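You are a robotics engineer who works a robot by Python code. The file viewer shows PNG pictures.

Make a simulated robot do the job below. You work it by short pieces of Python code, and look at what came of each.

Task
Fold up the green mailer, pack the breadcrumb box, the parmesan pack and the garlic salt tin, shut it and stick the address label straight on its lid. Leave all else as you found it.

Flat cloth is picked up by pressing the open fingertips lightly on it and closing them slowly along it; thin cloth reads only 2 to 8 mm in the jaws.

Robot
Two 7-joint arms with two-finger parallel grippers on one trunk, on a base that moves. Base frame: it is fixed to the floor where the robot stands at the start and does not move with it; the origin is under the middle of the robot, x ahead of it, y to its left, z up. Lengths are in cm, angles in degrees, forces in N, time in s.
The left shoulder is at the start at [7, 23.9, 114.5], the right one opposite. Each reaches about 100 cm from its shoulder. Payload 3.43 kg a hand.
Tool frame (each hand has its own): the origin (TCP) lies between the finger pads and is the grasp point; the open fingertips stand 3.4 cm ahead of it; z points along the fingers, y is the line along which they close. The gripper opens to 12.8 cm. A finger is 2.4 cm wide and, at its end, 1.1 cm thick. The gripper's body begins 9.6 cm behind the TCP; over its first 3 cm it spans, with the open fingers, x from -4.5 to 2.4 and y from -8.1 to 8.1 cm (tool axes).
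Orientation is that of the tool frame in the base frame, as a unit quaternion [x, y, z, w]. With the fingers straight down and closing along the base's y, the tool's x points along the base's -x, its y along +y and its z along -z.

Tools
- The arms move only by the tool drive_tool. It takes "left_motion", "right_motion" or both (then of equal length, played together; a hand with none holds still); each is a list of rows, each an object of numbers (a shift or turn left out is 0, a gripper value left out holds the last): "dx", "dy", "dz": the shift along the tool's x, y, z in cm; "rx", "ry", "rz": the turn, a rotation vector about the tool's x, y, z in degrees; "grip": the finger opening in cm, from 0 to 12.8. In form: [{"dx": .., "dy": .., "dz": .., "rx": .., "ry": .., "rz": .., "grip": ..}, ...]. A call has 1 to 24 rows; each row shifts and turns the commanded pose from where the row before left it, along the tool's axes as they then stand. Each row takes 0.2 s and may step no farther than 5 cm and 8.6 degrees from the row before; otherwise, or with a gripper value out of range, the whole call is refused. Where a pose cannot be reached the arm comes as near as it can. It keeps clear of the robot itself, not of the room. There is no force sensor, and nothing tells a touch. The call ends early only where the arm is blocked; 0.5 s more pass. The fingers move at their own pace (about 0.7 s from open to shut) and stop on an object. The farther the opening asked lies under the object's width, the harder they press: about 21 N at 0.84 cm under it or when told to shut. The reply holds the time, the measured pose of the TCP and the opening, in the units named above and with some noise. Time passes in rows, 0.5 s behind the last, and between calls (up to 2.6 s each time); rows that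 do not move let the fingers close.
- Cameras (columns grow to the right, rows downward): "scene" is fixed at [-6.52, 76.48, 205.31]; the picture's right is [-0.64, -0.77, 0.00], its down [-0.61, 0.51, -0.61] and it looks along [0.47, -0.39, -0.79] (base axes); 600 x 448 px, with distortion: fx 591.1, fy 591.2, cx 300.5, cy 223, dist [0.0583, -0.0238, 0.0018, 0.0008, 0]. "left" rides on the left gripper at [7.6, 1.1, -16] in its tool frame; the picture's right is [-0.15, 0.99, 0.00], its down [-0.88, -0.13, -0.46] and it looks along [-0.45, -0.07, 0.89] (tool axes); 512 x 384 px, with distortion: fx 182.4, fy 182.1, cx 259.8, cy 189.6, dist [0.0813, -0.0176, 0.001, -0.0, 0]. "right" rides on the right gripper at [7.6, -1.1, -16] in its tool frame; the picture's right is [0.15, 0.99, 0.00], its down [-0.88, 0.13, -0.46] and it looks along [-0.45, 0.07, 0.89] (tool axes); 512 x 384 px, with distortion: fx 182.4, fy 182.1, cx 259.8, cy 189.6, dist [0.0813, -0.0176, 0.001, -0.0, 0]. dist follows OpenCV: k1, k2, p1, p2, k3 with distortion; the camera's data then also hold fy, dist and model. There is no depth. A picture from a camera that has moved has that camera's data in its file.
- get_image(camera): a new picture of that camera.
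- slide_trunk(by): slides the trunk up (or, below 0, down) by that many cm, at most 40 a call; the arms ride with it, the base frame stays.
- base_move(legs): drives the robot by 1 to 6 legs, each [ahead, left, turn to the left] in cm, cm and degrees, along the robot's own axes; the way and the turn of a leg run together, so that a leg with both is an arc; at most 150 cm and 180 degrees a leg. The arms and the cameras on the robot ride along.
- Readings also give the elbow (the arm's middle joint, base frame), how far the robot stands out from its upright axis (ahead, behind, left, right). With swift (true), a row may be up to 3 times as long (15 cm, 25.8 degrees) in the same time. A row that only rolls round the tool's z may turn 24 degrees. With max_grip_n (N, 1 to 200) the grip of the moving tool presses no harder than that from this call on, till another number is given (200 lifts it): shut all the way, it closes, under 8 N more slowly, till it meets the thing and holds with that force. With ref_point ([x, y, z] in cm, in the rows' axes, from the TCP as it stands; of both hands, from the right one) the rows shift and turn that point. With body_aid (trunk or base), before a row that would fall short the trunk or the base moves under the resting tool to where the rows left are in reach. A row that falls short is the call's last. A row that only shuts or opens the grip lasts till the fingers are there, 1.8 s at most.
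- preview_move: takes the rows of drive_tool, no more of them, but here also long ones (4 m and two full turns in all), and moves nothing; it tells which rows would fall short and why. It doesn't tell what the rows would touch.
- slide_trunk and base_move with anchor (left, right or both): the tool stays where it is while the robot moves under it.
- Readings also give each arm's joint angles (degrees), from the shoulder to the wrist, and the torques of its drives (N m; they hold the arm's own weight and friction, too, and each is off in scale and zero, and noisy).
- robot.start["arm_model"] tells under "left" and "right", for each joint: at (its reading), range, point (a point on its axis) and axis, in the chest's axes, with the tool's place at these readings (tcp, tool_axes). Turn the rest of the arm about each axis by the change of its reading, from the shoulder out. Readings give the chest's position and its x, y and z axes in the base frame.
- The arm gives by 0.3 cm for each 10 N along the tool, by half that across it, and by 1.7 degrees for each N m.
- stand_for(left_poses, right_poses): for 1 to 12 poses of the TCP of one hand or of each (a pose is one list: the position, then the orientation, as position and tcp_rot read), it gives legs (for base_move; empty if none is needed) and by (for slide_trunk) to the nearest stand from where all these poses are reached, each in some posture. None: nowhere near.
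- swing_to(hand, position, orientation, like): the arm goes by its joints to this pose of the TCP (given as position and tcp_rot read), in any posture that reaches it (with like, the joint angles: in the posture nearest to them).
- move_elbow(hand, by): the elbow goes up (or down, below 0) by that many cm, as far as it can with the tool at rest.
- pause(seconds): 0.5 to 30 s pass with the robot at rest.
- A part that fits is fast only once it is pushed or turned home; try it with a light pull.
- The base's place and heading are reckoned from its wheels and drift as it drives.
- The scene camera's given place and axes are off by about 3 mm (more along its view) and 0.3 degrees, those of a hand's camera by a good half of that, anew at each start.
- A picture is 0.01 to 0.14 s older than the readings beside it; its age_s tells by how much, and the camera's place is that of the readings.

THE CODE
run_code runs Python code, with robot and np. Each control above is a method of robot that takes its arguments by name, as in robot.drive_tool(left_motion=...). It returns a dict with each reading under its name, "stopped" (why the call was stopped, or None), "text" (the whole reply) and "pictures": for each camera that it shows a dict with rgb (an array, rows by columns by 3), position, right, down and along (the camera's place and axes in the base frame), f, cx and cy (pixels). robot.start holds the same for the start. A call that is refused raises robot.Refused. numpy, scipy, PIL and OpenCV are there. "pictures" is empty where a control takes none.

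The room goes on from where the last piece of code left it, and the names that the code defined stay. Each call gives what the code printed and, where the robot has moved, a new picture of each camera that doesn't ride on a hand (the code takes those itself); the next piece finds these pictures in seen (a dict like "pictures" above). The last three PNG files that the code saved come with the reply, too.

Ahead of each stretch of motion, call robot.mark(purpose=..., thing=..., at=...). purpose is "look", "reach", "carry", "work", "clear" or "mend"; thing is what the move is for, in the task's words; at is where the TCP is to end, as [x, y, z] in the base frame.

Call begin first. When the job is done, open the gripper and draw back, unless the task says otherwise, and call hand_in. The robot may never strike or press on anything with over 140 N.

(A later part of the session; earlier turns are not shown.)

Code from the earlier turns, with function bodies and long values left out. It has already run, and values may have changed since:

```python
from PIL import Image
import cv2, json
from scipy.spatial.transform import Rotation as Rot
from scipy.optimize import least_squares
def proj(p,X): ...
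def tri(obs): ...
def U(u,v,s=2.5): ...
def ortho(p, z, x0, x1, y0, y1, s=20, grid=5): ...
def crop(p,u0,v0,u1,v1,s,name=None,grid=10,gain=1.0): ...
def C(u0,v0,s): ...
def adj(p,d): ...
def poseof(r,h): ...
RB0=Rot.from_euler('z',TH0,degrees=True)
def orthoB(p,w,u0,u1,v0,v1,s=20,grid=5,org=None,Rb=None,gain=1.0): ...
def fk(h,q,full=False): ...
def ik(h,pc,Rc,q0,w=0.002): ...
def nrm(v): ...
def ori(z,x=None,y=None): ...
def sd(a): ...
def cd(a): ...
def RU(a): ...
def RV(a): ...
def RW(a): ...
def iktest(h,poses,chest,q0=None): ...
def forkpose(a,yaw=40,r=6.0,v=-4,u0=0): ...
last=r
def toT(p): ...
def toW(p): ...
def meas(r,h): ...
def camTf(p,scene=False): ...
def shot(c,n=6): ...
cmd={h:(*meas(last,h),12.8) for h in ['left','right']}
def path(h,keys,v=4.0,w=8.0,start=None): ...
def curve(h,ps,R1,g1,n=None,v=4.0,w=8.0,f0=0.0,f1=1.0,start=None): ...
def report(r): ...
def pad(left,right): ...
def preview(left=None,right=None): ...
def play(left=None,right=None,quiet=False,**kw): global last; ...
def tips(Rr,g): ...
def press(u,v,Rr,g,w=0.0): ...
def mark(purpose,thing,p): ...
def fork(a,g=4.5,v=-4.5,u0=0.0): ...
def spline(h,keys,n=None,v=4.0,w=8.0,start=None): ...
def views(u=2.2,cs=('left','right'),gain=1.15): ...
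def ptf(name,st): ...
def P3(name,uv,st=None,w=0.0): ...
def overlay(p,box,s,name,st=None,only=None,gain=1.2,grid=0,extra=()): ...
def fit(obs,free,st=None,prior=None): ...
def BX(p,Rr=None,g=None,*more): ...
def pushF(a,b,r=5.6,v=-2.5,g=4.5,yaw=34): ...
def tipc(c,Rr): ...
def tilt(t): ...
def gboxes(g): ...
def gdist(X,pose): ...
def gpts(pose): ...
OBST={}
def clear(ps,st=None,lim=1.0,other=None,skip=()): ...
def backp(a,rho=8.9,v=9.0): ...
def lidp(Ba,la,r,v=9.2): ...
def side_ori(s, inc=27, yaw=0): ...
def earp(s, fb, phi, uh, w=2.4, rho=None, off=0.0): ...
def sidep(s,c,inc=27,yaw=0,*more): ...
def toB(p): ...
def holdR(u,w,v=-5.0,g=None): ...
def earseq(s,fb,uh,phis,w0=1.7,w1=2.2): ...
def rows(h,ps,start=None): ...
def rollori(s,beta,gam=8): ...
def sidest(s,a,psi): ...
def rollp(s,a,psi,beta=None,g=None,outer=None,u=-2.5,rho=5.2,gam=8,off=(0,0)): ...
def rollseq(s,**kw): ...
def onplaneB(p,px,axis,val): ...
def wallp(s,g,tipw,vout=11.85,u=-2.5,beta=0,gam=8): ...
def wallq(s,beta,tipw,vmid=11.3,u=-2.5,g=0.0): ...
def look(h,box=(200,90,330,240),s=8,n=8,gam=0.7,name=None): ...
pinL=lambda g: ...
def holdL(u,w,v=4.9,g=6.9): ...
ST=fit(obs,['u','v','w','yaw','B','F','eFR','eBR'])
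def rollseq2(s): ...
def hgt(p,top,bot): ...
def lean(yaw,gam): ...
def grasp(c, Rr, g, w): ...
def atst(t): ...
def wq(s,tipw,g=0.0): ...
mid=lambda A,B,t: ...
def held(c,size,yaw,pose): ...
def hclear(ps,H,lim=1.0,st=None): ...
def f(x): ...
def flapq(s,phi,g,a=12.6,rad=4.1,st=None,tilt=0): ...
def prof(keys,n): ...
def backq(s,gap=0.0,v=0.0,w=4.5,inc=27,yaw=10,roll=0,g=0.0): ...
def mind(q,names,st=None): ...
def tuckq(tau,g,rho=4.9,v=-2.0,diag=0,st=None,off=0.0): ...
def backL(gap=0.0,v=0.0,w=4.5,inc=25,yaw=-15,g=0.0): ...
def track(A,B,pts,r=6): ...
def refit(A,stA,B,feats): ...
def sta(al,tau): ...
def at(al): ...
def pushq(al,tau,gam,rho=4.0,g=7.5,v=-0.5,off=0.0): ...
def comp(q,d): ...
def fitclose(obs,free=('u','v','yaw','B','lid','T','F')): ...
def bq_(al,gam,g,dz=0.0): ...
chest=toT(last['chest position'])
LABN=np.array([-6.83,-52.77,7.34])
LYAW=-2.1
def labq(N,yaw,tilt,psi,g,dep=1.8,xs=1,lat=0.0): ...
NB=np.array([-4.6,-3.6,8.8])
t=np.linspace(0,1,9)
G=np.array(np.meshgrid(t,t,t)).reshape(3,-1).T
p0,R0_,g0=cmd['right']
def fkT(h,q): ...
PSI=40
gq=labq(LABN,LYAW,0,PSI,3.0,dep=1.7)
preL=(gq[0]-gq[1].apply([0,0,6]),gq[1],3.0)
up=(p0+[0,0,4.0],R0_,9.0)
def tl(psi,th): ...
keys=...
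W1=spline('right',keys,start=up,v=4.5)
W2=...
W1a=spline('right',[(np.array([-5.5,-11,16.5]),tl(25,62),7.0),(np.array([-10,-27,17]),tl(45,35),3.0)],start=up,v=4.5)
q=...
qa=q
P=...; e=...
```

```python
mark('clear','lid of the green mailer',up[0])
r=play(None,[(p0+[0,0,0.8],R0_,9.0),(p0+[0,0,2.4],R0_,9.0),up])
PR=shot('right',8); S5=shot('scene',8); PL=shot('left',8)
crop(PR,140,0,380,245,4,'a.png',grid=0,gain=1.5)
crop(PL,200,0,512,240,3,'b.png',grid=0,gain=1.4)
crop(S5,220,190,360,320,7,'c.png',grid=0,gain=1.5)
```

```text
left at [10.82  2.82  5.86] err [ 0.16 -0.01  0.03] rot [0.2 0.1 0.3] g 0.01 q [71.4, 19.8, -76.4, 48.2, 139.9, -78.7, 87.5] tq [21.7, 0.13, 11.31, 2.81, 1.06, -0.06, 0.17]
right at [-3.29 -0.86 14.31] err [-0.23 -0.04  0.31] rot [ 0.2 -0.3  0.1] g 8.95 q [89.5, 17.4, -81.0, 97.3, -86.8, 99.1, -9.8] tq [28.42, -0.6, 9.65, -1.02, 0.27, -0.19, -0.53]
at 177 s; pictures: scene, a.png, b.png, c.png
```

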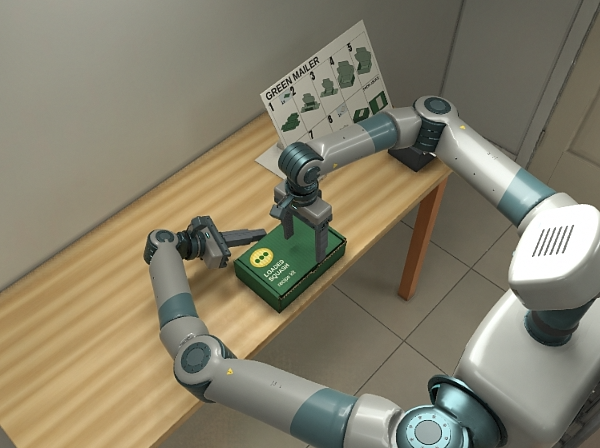

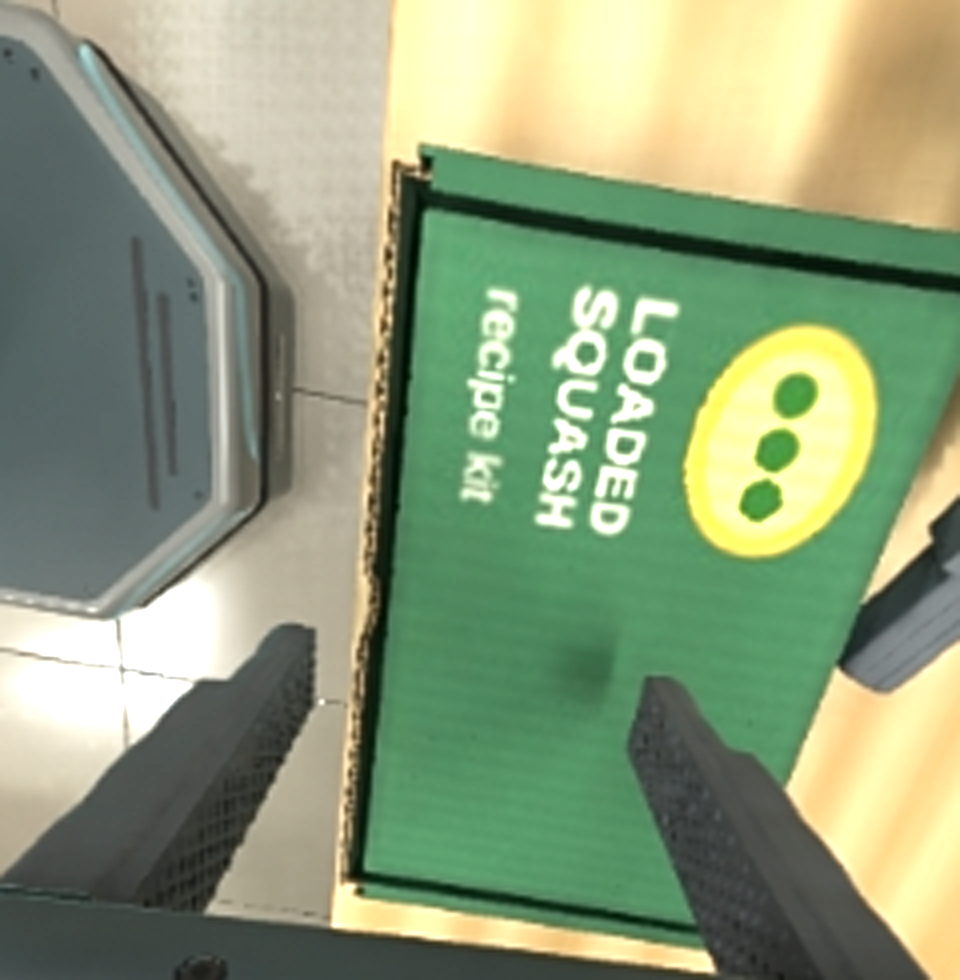

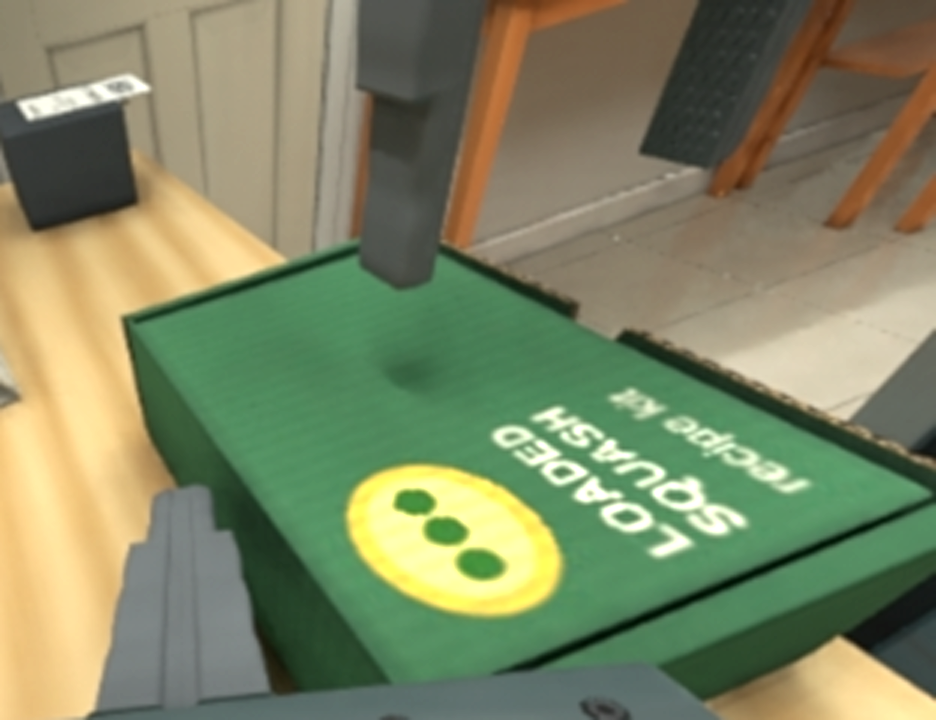

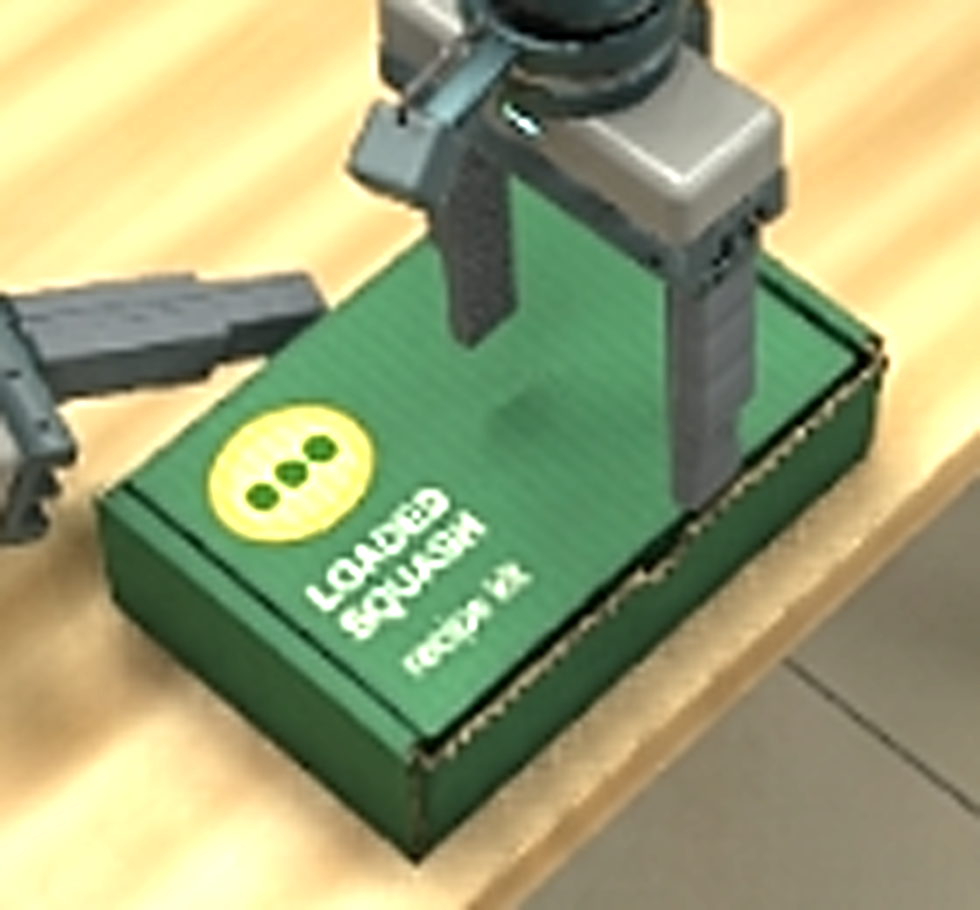

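```python
SLID=S5; PRLID=PR; PLLID=PL
from scipy.interpolate import CubicSpline
chest=toT(last['chest position'])
q0=np.array(last['right_joint angles'])
def sol(p,Rr,seed):
    q,e=ik('right',np.array(p)-chest,Rr.as_matrix(),np.array(seed,float)); print(q.round(0),round(e,3)); return q
qm=sol([-6,-12,16.5],tl(25,62),[85,42,-78,130,-105,84,-30])
qv1=sol([-9.5,-28,16.5],tl(44,33),[73,80,-80,138,-105,30,-75])
qv2=sol([-11.5,-45,12],tl(42,10),[60,92,-90,115,-120,-25,-70])
qp=sol(preL[0],preL[1],[52,94,-99,88,-141,-62,-55])
cs_=CubicSpline([0,1,2.05,3.1,4.0],np.array([q0,qm,qv1,qv2,qp]),bc_type='natural')
def jpath(n):
    P=[(*fkT('right',cs_(s)),float(np.interp(s,[0,2.5,4],[9,3,3]))) for s in np.linspace(0,4,n+1)]
    d0=cmd['right'][0]-P[0][0]; r0=cmd['right'][1]*P[0][1].inv(); o=[]
    for i,(p,Rr,g) in enumerate(P):
        k=max(0,1-i/(n*0.4)); o.append((p+d0*k,Rot.from_rotvec(r0.as_rotvec()*k)*Rr,g))
    return o
n=17
while True:
    P=jpath(n)
    if all(np.linalg.norm(b[0]-a[0])<4.9 and np.degrees((a[1].inv()*b[1]).magnitude())<8.5 for a,b in zip(P,P[1:])): break
    n+=1
P=P[1:]; print(n,[p[0].round(0).tolist() for p in P]); clear(P,lim=2.5,other=cmd['left'])
preview(None,P); preview(None,P+[gq,labq((LABN+NB)/2+[0,0,4],0,6,PSI,0),labq(NB,0,12,PSI,0)])
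```

```text
[  87.   42.  -78.  131. -110.   87.  -27.] 0.0
[  73.   86.  -79.  137. -108.   31.  -75.] 0.0
[  50.   99.  -85.  115. -147.  -32.  -51.] 0.002
[  52.   94. -100.   88. -139.  -62.  -56.] 0.0
22 [[-3.0, -3.0, 14.0], [-3.0, -5.0, 15.0], [-4.0, -6.0, 16.0], [-4.0, -8.0, 16.0], [-5.0, -11.0, 16.0], [-7.0, -13.0, 16.0], [-8.0, -16.0, 16.0], [-10.0, -18.0, 15.0], [-11.0, -21.0, 15.0], [-11.0, -24.0, 16.0], [-10.0, -27.0, 16.0], [-9.0, -31.0, 17.0], [-8.0, -35.0, 17.0], [-8.0, -38.0, 17.0], [-9.0, -41.0, 16.0], [-10.0, -43.0, 14.0], [-11.0, -45.0, 12.0], [-13.0, -47.0, 10.0], [-13.0, -50.0, 9.0], [-13.0, -52.0, 8.0], [-13.0, -55.0, 8.0], [-13.0, -59.0, 7.0]]
22 rows; every row is in reach
25 rows; right hand would fall short: row 23, 24 (row 23: joint 1, 3 at its end (1 is at the shoulder); short by 19.8 cm and 5.0 degrees; another posture of the arm reaches the last pose; with body_aid the robot looks for a place from which the rows are in reach)
at 177 s; pictures: scene
```

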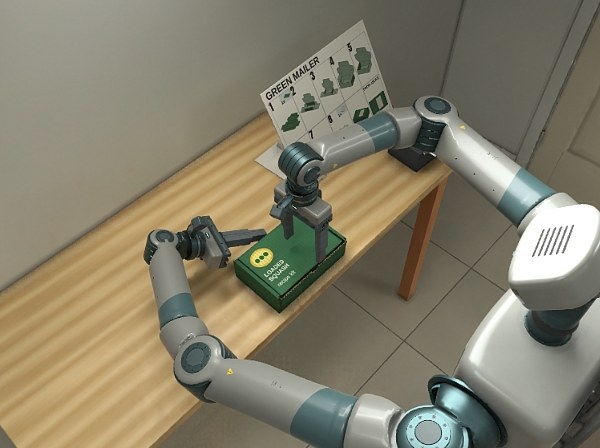

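```python
t=np.linspace(0,1,9); G2=np.array(np.meshgrid(t,t)).reshape(2,-1).T
OBST['label']=RW(LYAW).apply(np.c_[G2[:,0]*11.5,(G2[:,1]-.5)*7.5,0*G2[:,0]])+LABN
preL=(gq[0]-gq[1].apply([0,0,7.0]),gq[1],3.0)
OB=np.vstack([OBST['label'],OBST['printer']])
for pv,ps,th in [((-10,-27,17),45,35),((-14,-36,15),45,42),((-16,-44,13),42,48),((-17,-48,12),35,50),((-18,-50,10),30,45),((-16,-42,14),30,40),((-17,-44,12),20,35)]:
    Wx=spline('right',[(np.array([-6,-12,16.5]),tl(22,66),7.0),(np.array(pv,float),tl(ps,th),3.0)],v=4.5)
    q=q0
    for pq in Wx: q,e=ik('right',pq[0]-chest,pq[1].as_matrix(),q)
    qa=q; qb,e2=ik('right',preL[0]-chest,preL[1].as_matrix(),np.array([qa[0]-12,94,qa[2]-12,88,-141,-62,-55]))
    P=[(*fkT('right',qa+(qb-qa)*s),3.0) for s in np.linspace(0,1,11)]
    print(pv,ps,th,len(Wx),qa.round(0),round(e,2),qb.round(0),'clear %.1f'%min(gdist(OB,p)[0] for p in P[:-1]),'table %.1f'%min(np.where(gpts(p)[:,0]>-11,gpts(p)[:,2],99).min() for p in P),'maxu %.1f'%max(p[0][0] for p in P))
```

```text
(-10, -27, 17) 45 35 10 [  74.   84.  -78.  138. -106.   35.  -74.] 0.0 [  53.   94. -101.   87. -140.  -63.  -56.] clear -0.4 table 4.3 maxu -1.3
(-14, -36, 15) 45 42 12 [  76.   96.  -81.  134.  -84.   38. -101.] 0.0 [  55.   94. -104.   87. -140.  -63.  -56.] clear -0.1 table 4.7 maxu -2.8
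(-16, -44, 13) 42 48 14 [  79.  102.  -85.  128.  -76.   44. -113.] 0.0 [  58.   94. -106.   87. -140.  -63.  -56.] clear 0.4 table 4.7 maxu -4.2
(-17, -48, 12) 35 50 15 [  79.  106.  -87.  127.  -79.   44. -110.] 0.0 [  60.   94. -107.   87. -140.  -63.  -56.] clear -0.0 table 4.7 maxu -5.5
(-18, -50, 10) 30 45 16 [  78.  110.  -93.  127.  -79.   34. -112.] 0.0 [  62.   94. -110.   87. -141.  -63.  -55.] clear 1.8 table 4.7 maxu -7.5
(-16, -42, 14) 30 40 13 [ 75. 106. -85. 137. -97.  31. -86.] 0.0 [  57.   94. -105.   87. -140.  -63.  -56.] clear -0.2 table 4.7 maxu -6.4
(-17, -44, 12) 20 35 14 [  58.  109.  -82.  140. -142.   18.  -43.] 0.0 [  45.   94.  -95.   87. -139.  -64.  -57.] clear 1.7 table 4.7 maxu -11.3
at 177 s; pictures: none, as the robot has not moved
```

```python
for back,side in [(9,0),(9,3),(11,0),(11,3)]:
  preL=(gq[0]-gq[1].apply([0,0,back])+[-side*0.64,side*0.77,0],gq[1],3.0)
  for pv,ps,th in [((-13,-36,14),40,32),((-15,-42,12),35,36),((-16,-44,12),25,35)]:
    Wx=spline('right',[(np.array([-6,-12,16.5]),tl(22,66),7.0),(np.array(pv,float),tl(ps,th),3.0)],v=4.5)
    q=q0
    for pq in Wx: q,e=ik('right',pq[0]-chest,pq[1].as_matrix(),q)
    qa=q; qb,e2=ik('right',preL[0]-chest,preL[1].as_matrix(),np.array([qa[0]-12,94,qa[2]-12,88,-141,-62,-55]))
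    P=[(*fkT('right',qa+(qb-qa)*s),3.0) for s in np.linspace(0,1,11)]
    print(back,side,pv,ps,th,len(Wx),qa.round(0),round(e,2),qb.round(0),'clear %.1f'%min(gdist(OB,p)[0] for p in P),'table %.1f'%min(np.where(gpts(p)[:,0]>-11,gpts(p)[:,2],99).min() for p in P),'maxu %.1f'%max(p[0][0] for p in P))
```

```text
9 0 (-13, -36, 14) 40 32 12 [ 71.  98. -85. 135. -93.  20. -96.] 0.0 [  54.   95. -104.   86. -140.  -66.  -56.] clear -0.4 table 5.8 maxu -5.4
9 0 (-15, -42, 12) 35 36 13 [  74.  104.  -91.  132.  -85.   22. -105.] 0.0 [  58.   95. -108.   86. -141.  -66.  -55.] clear 0.6 table 5.9 maxu -6.9
9 0 (-16, -44, 12) 25 35 14 [  60.  108.  -82.  136. -118.   15.  -69.] 0.0 [  46.   95.  -97.   86. -139.  -66.  -57.] clear 0.1 table 5.3 maxu -9.9
9 3 (-13, -36, 14) 40 32 12 [ 71.  98. -85. 135. -93.  20. -96.] 0.0 [  54.   98. -105.   92. -139.  -64.  -60.] clear -0.1 table 5.7 maxu -6.7
9 3 (-15, -42, 12) 35 36 13 [  74.  104.  -91.  132.  -85.   22. -105.] 0.0 [  58.   98. -109.   92. -140.  -64.  -59.] clear 0.0 table 5.7 maxu -8.3
9 3 (-16, -44, 12) 25 35 14 [  60.  108.  -82.  136. -118.   15.  -69.] 0.0 [  46.   97.  -99.   92. -137.  -65.  -61.] clear 1.5 table 5.6 maxu -11.3
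11 0 (-13, -36, 14) 40 32 12 [ 71.  98. -85. 135. -93.  20. -96.] 0.0 [  53.   96. -105.   85. -140.  -69.  -56.] clear 0.2 table 5.7 maxu -5.6
11 0 (-15, -42, 12) 35 36 13 [  74.  104.  -91.  132.  -85.   22. -105.] 0.0 [  58.   96. -109.   85. -141.  -68.  -55.] clear 0.6 table 5.8 maxu -7.3
11 0 (-16, -44, 12) 25 35 14 [  60.  108.  -82.  136. -118.   15.  -69.] 0.0 [  45.   96.  -98.   85. -139.  -69.  -57.] clear 0.5 table 5.7 maxu -10.4
11 3 (-13, -36, 14) 40 32 12 [ 71.  98. -85. 135. -93.  20. -96.] 0.0 [  53.   99. -107.   91. -139.  -67.  -60.] clear -0.1 table 6.4 maxu -6.9
11 3 (-15, -42, 12) 35 36 13 [  74.  104.  -91.  132.  -85.   22. -105.] 0.0 [  58.   99. -110.   91. -140.  -66.  -59.] clear 0.0 table 6.4 maxu -8.5
11 3 (-16, -44, 12) 25 35 14 [  60.  108.  -82.  136. -118.   15.  -69.] 0.0 [  45.   98. -100.   91. -137.  -68.  -61.] clear 1.9 table 5.8 maxu -11.7
at 177 s; pictures: none, as the robot has not moved
```

```python
preL=(gq[0]-gq[1].apply([0,0,6.0]),gq[1],3.0)
via1=(np.array([-10,-27,17.]),tl(45,35),3.0); via2=(np.array([-11,-44,14.]),tl(42,4),3.0)
Wx=spline('right',[(np.array([-5.5,-11,16.5]),tl(25,62),6.0),via1],v=4.5)
clear(Wx,lim=2.5,other=cmd['left'])
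t=preview(None,Wx)
if 'every row' in t:
    mark('reach','address label',gq[0])
    r=play(None,Wx)
    chest=toT(last['chest position']); qa=np.array(r['right_joint angles'])
    qb,e2=ik('right',via2[0]-chest,via2[1].as_matrix(),np.array([qa[0]-8,94,qa[2]-8,115,-115,-40,-70])); print(qb.round(0),e2)
    P=[(*fkT('right',qa+(qb-qa)*s),3.0) for s in np.linspace(0,1,11)]
    print([p[0].round(0).tolist() for p in P]); clear(P,lim=4)
```

```text
10 rows; every row is in reach
left at [10.74  2.75  5.83] err [ 0.07 -0.08  0.  ] rot [0.2 0.1 0.3] g 0.01 q [71.5, 19.6, -76.5, 47.6, 140.1, -79.0, 87.4] tq [21.59, 0.69, 10.88, 2.9, 1.12, 0.09, 0.12]
right at [-10.   -27.35  17.47] err [ 0.   -0.35  0.47] rot [-0.   0.3  0.3] g 2.96 q [74.9, 85.2, -76.7, 138.2, -103.0, 35.6, -76.7] tq [11.54, 5.72, 8.65, -0.8, 0.04, -1.15, -0.48]
[  53.   98.  -88.  115. -141.  -35.  -58.] 0.0012776857002682724
[[-10.0, -28.0, 18.0], [-8.0, -29.0, 18.0], [-7.0, -31.0, 18.0], [-6.0, -33.0, 17.0], [-5.0, -35.0, 17.0], [-5.0, -36.0, 17.0], [-6.0, -38.0, 16.0], [-6.0, -40.0, 16.0], [-7.0, -41.0, 15.0], [-9.0, -43.0, 15.0], [-11.0, -44.0, 14.0]]
at 180 s; pictures: scene
```

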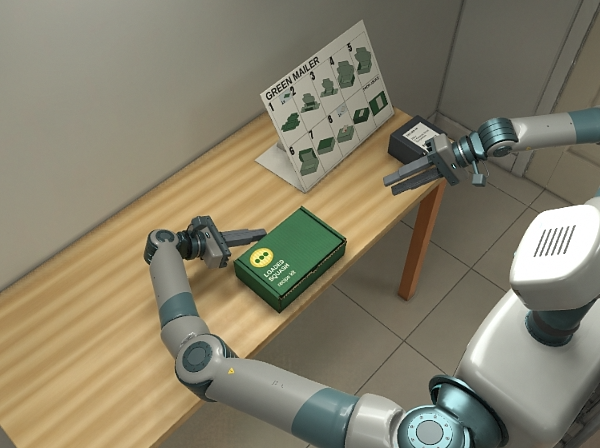

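```python
S6=shot('scene',10); RC1=shot('right',8)
r=robot.swing_to(hand='right',position=list(map(float,toW(via2[0]))),orientation=list(map(float,(RB0*via2[1]).as_quat())),like=list(map(float,qb)))
last=r; cmd['right']=via2; report(r); print(r['text'][:200])
RC2=shot('right',8)
Image.fromarray(cv2.resize(RC1['rgb'],None,fx=2.2,fy=2.2,interpolation=cv2.INTER_CUBIC)).save('a.png')
Image.fromarray(cv2.resize(RC2['rgb'],None,fx=2.2,fy=2.2,interpolation=cv2.INTER_CUBIC)).save('b.png')
```

```text
left at [10.81  2.66  5.84] err [ 0.14 -0.18  0.01] rot [0.1 0.  0.2] g 0.01 q [71.5, 19.6, -76.5, 47.6, 140.0, -79.0, 87.4] tq [21.75, 0.73, 11.35, 2.59, 1.06, 0.05, 0.09]
right at [-10.99 -43.94  14.09] err [0.01 0.06 0.09] rot [ 0.1  0.2 -0.1] g 2.96 q [51.0, 98.8, -85.7, 115.7, -140.0, -35.5, -58.0] tq [7.78, 15.55, 8.46, 0.89, 0.38, -1.07, -0.39]
time_s: 183.4
left_position: [66.79, 29.57, 88.1]
left_tcp_rot: [-0.528, 0.646, -0.348, -0.427]
left_grip_width: 0.01
left_joint angles: [71.5, 19.6, -76.5, 47.6, 140.0, -79.0, 87.4]
left_joint torque
at 183 s; pictures: scene, a.png, b.png
```

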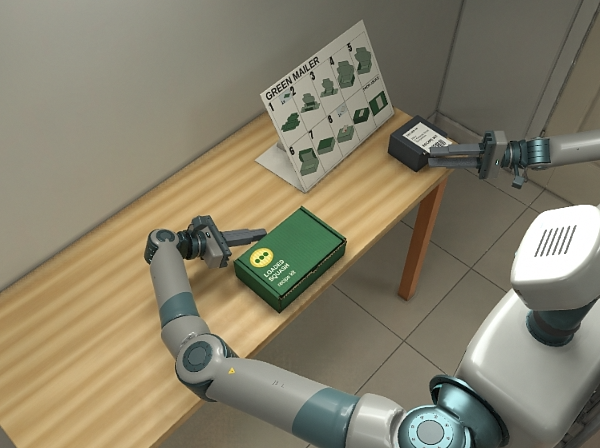

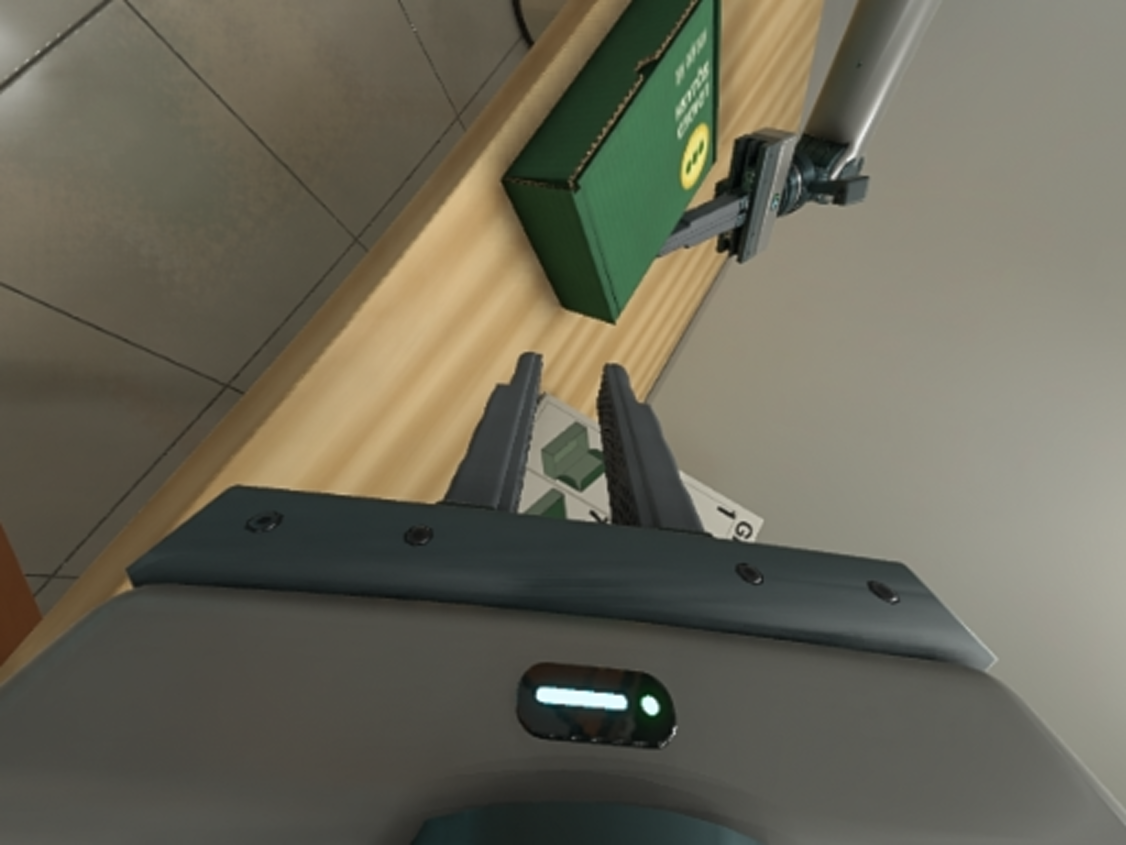

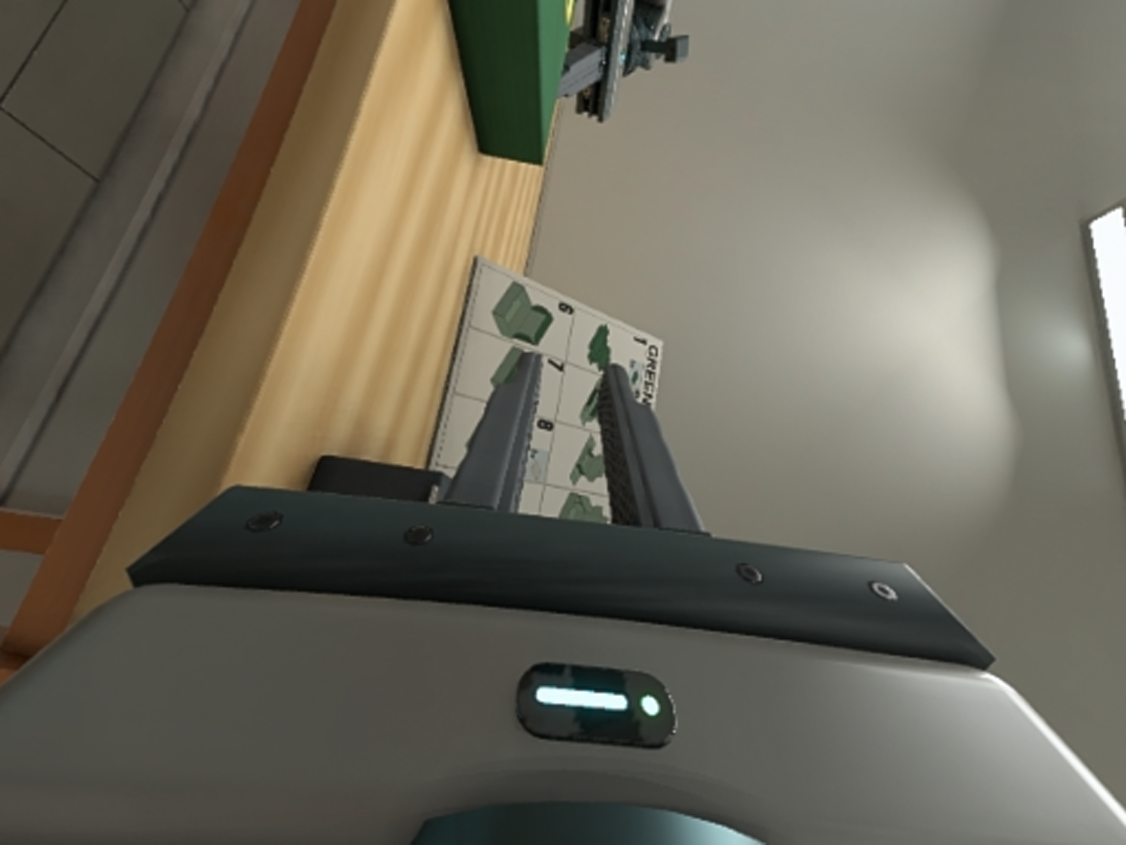

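```python
Wy=spline('right',[(np.array([-12.8,-52,10.0]),mid(via2[1],preL[1],0.6),3.0),preL],v=4.0)
clear(Wy,lim=2.5)
t=preview(None,Wy+[gq,(gq[0]+[-1,0,3],gq[1],0),labq((LABN+NB)/2+[0,0,4],0,6,PSI,0),labq(NB,0,12,PSI,0)])
if 'every row' in t:
    mark('reach','address label',gq[0])
    r=play(None,Wy)
    PR=shot('right',10); S7=shot('scene',10)
    Image.fromarray(cv2.resize(np.rot90(PR['rgb']).copy(),None,fx=2.4,fy=2.4,interpolation=cv2.INTER_CUBIC)).save('a.png')
    crop(S7,325,60,400,150,12,'b.png',grid=0,gain=1.3)
```

```text
1 [-12.62 -49.65  11.08] label/tip- 2.9
2 [-12.8  -52.57   9.75] label/tip- 2.7
3 [-12.76 -55.55   8.5 ] label/tip- 2.5
4 [-12.55 -58.61   7.34] label/tip- 2.8
9 rows; every row is in reach
left at [10.8   2.67  5.85] err [ 0.13 -0.17  0.02] rot [0.1 0.  0.2] g 0.01 q [71.5, 19.6, -76.5, 47.7, 140.1, -79.0, 87.4] tq [21.01, 1.05, 11.06, 2.76, 1.12, -0.13, 0.09]
right at [-12.51 -58.38   7.63] err [0.04 0.22 0.29] rot [0.3 0.2 0. ] g 2.96 q [44.4, 94.2, -92.3, 88.9, -138.5, -62.2, -56.8] tq [7.02, 19.17, 7.04, -1.75, 0.72, -1.12, -0.5]
at 185 s; pictures: scene, a.png, b.png
```

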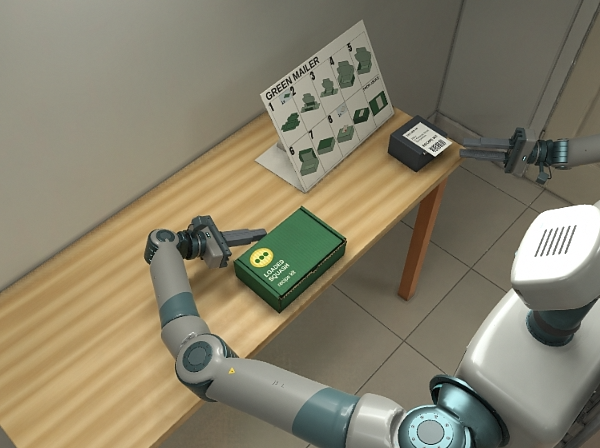

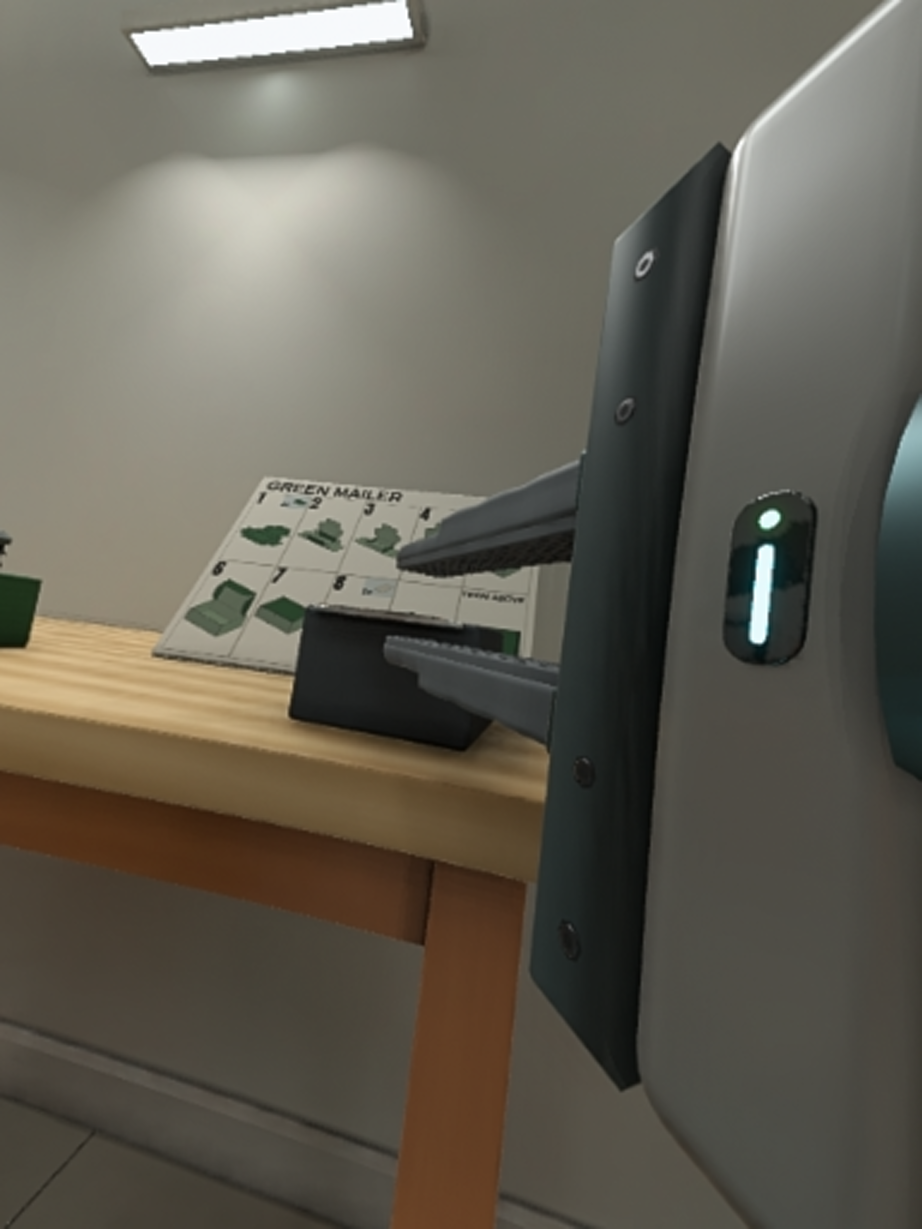

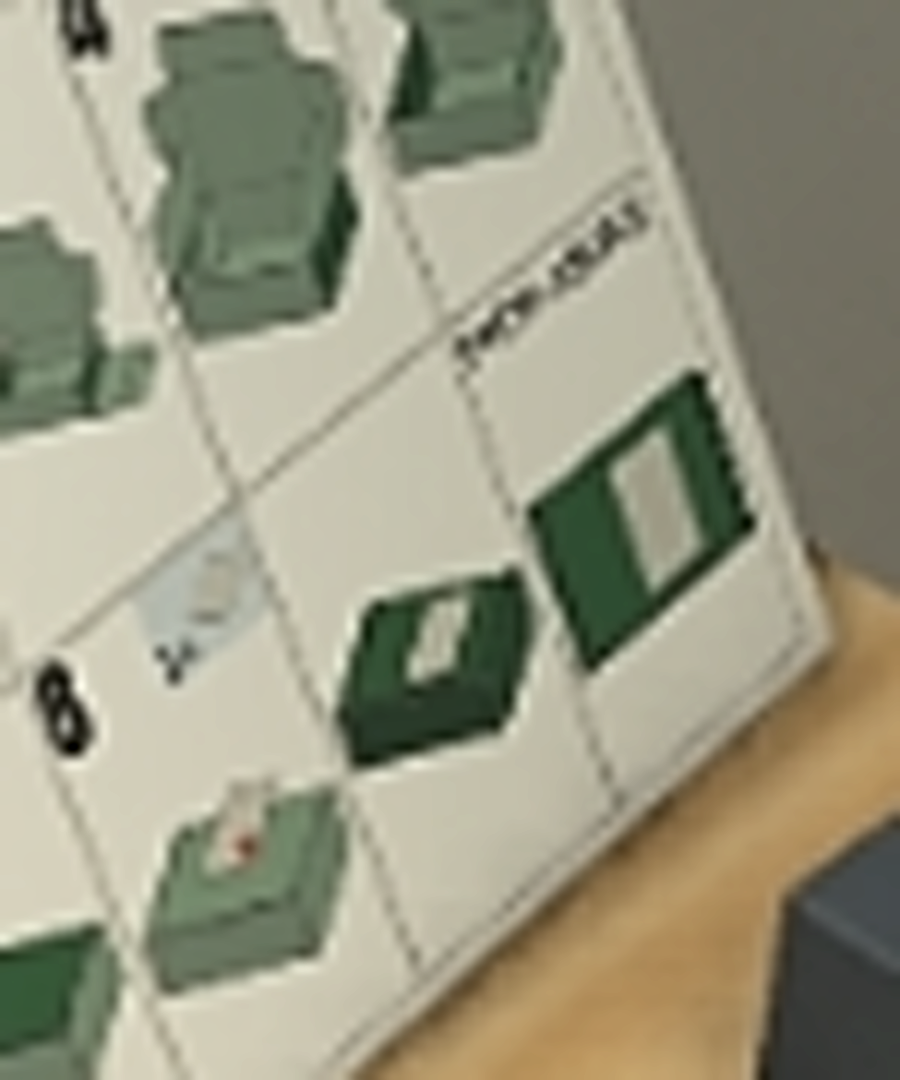

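```python
Hm=cv2.getPerspectiveTransform(np.float32([(525,507),(703,368),(757,523),(588,675)]),np.float32([(7.55,11.7),(7.55,-11.7),(-7.55,-11.7),(-7.55,11.7)]))
Q=cv2.perspectiveTransform(np.float32([[(608,467),(668,422),(707,553),(648,598)]]),Hm)[0]; print(Q,Q.mean(0))
LC=np.array([(4.83,-49.44,7.34),(-6.68,-49.01,7.3),(-6.99,-56.53,7.39),(4.55,-56.95,7.4)])
im=crop(PR,235,115,285,225,12,None,grid=0); im=(255*(im/255.)**0.55).astype(np.uint8)
for X in LC:
    uv=(proj(PR,X)-[235,115]+.5)*12-.5; cv2.circle(im,tuple(np.round(uv).astype(int)),4,(255,0,0),-1); print(uv.round(0))
Image.fromarray(np.rot90(im).copy()).save('a.png')
im=crop(S7,395,115,490,175,11,None,grid=0,gain=1.2)
Image.fromarray(im).save('b.png')
```

```text
[[ 5.78  2.27]
 [ 5.59 -5.7 ]
 [-6.45 -4.88]
 [-5.91  3.05]] [-0.25 -1.31]
[251. 534.]
[318. 148.]
[252. 778.]
[202. 976.]
at 185 s; pictures: a.png, b.png
```

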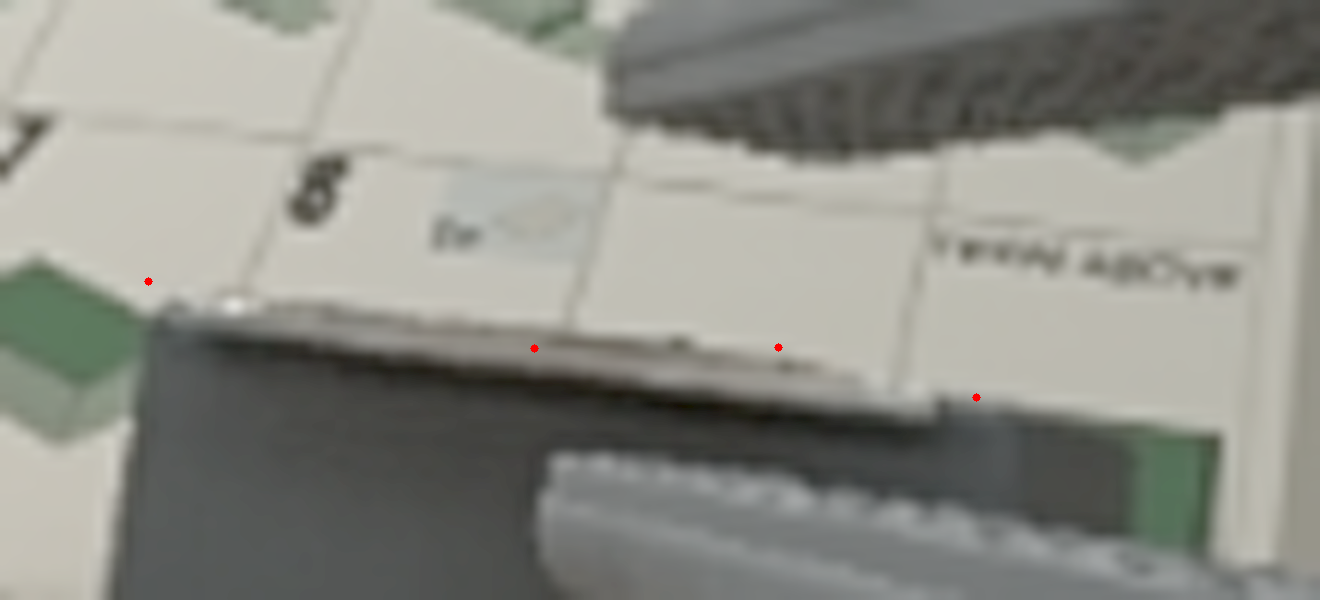

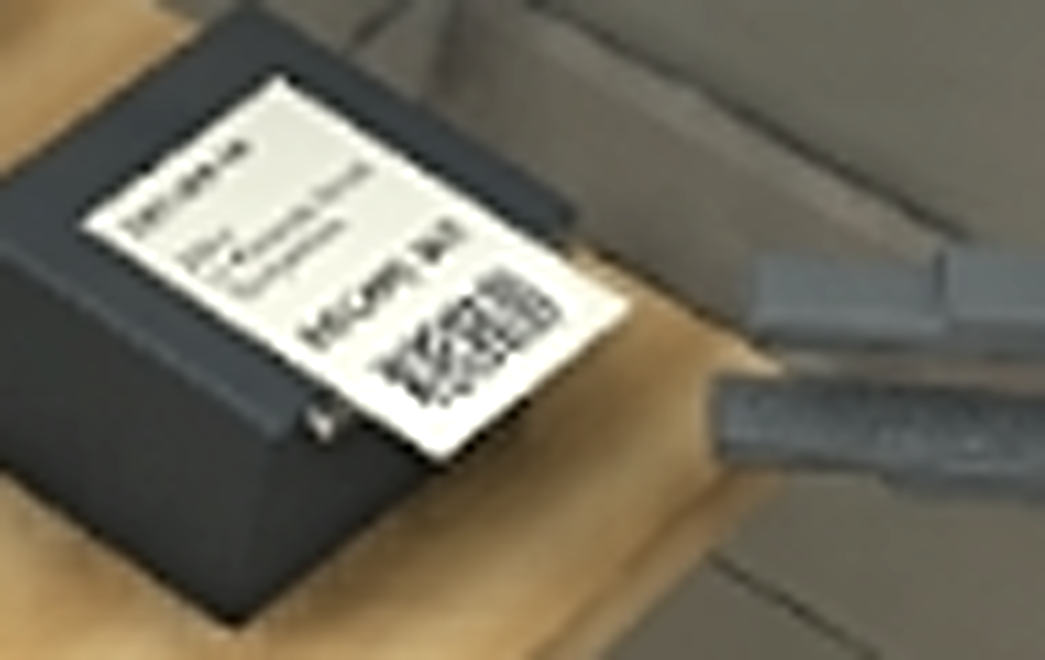

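```python
S8=shot('scene',20); big=cv2.resize(S8['rgb'][60:150,325:400],None,fx=12,fy=12,interpolation=cv2.INTER_CUBIC)
from scipy.ndimage import gaussian_filter
g_=big[...,0].astype(float); roi=(slice(340,700),slice(500,790))
def render(x):
    Hh=cv2.getPerspectiveTransform(np.float32([(7.55,11.7),(7.55,-11.7),(-7.55,-11.7),(-7.55,11.7)]),np.float32(x[:8].reshape(4,2)))
    yy,xx=np.mgrid[roi]; P=np.stack([xx,yy,np.ones_like(xx)],-1)@np.linalg.inv(Hh).T; U=P[...,0]/P[...,2]; W=P[...,1]/P[...,2]
    sg=lambda d: 1/(1+np.exp(np.clip(-d/x[14],-40,40)))
    box=sg(7.55-abs(U))*sg(11.7-abs(W)); lab=sg(x[10]-abs(U-x[8]))*sg(x[11]-abs(W-x[9]))
    return x[12]*(1-box)+x[13]*(box-lab)+x[15]*lab,(abs(U)<9)&(abs(W)<13)
x0=np.r_[525,507,703,368,757,523,588,675,0,-1.4,5.75,3.8,200,45,0.3,180.]
msk=render(x0)[1]
r_=least_squares(lambda x:(render(x)[0]-g_[roi])[msk][::7],x0,diff_step=1e-3,x_scale=np.r_[[1]*8,.1,.1,.1,.1,1,1,.01,1]); print(r_.x.round(2))
im=ortho(S8,6.75,-10,11,-15,14,s=36,grid=5); Image.fromarray(np.clip(im*1.3,0,255).astype(np.uint8)).save('a.png')
im=ortho(PRLID,6.7,-10,11,-15,14,s=36,grid=5); Image.fromarray(np.clip(im*1.3,0,255).astype(np.uint8)).save('b.png')
```

```text
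[522.05 511.04 699.99 360.99 758.03 528.84 584.01 680.2   -0.    -1.89   5.54   3.64 148.43  32.05   0.27 123.75]
at 185 s; pictures: a.png, b.png
```

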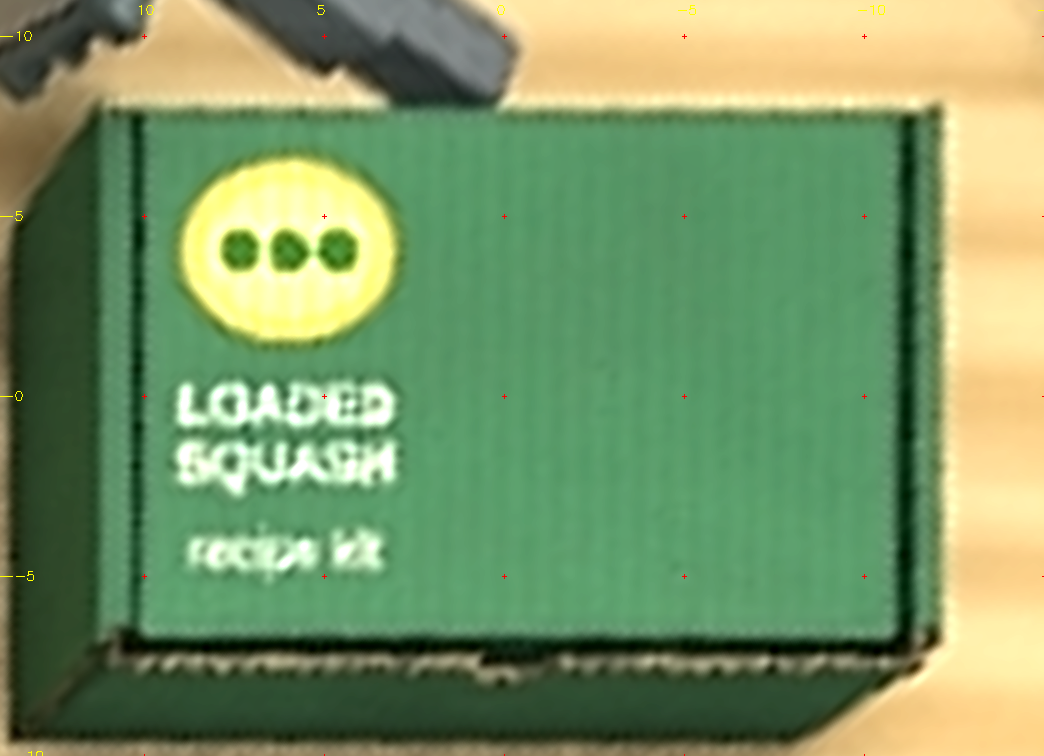

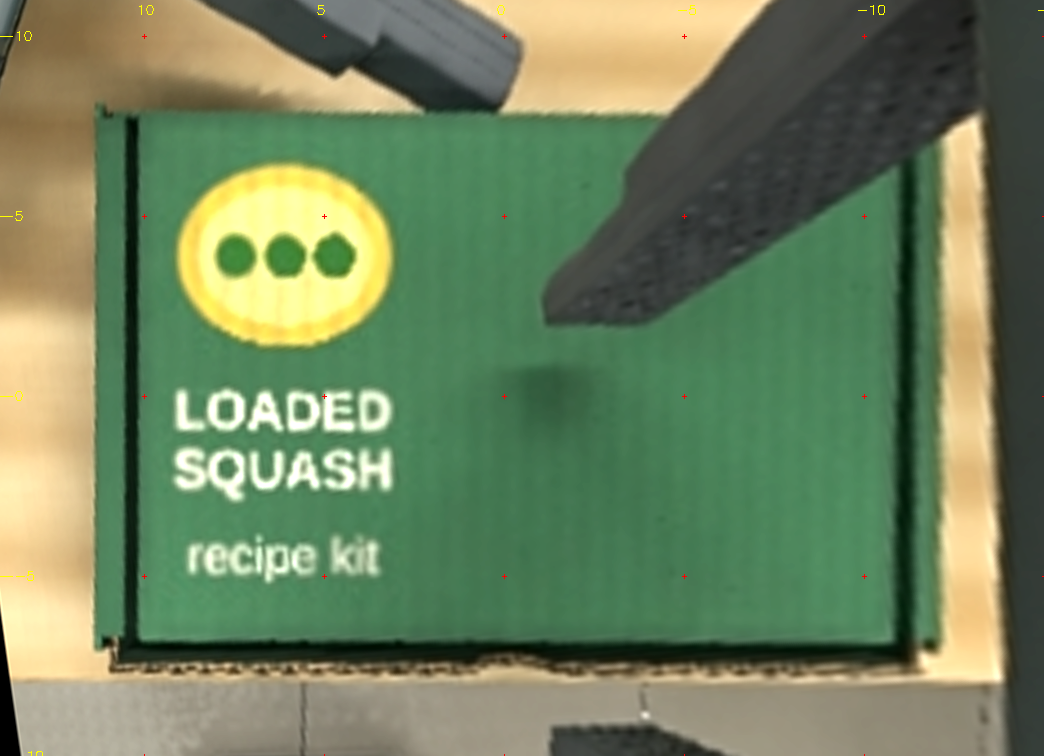

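```python
LABN=np.array([-6.83,-52.77,7.15]); gq=labq(LABN+[0,-0.1,0],LYAW,0,PSI,3.0,dep=1.7)
z=gq[1].apply([0,0,1]); Wg=[(gq[0]-z*3.5,gq[1],3.0),(gq[0]-z*1.4,gq[1],2.6),(gq[0]-z*0.3,gq[1],2.2),(gq[0],gq[1],1.8),(gq[0],gq[1],1.0),(gq[0],gq[1],0),(gq[0],gq[1],0)]
mark('reach','address label',gq[0])
r=play(None,Wg)
PR=shot('right',10); S7=shot('scene',10); PL=shot('left',10)
im=crop(PR,215,105,305,235,9,None,grid=0); Image.fromarray(np.rot90((255*(im/255.)**0.6).astype(np.uint8)).copy()).save('a.png')
crop(S7,385,110,490,180,10,'b.png',grid=0,gain=1.2)
crop(PL,190,10,290,85,10,'c.png',grid=0,gain=1.2)
```

```text
left at [10.8   2.67  5.85] err [ 0.13 -0.17  0.02] rot [-0.   0.1  0.2] g 0.01 q [71.5, 19.6, -76.5, 47.6, 140.1, -79.0, 87.4] tq [20.74, 0.11, 10.97, 2.25, 1.05, -0.03, 0.1]
right at [ -7.87 -55.02   7.31] err [-0.06  0.    0.16] rot [ 0.2 -0.3  0.2] g 0.0 q [45.9, 90.2, -89.1, 90.5, -138.4, -54.9, -57.4] tq [8.28, 17.17, 6.43, -1.27, 0.36, -0.64, -0.41]
at 187 s; pictures: scene, a.png, b.png, c.png
```

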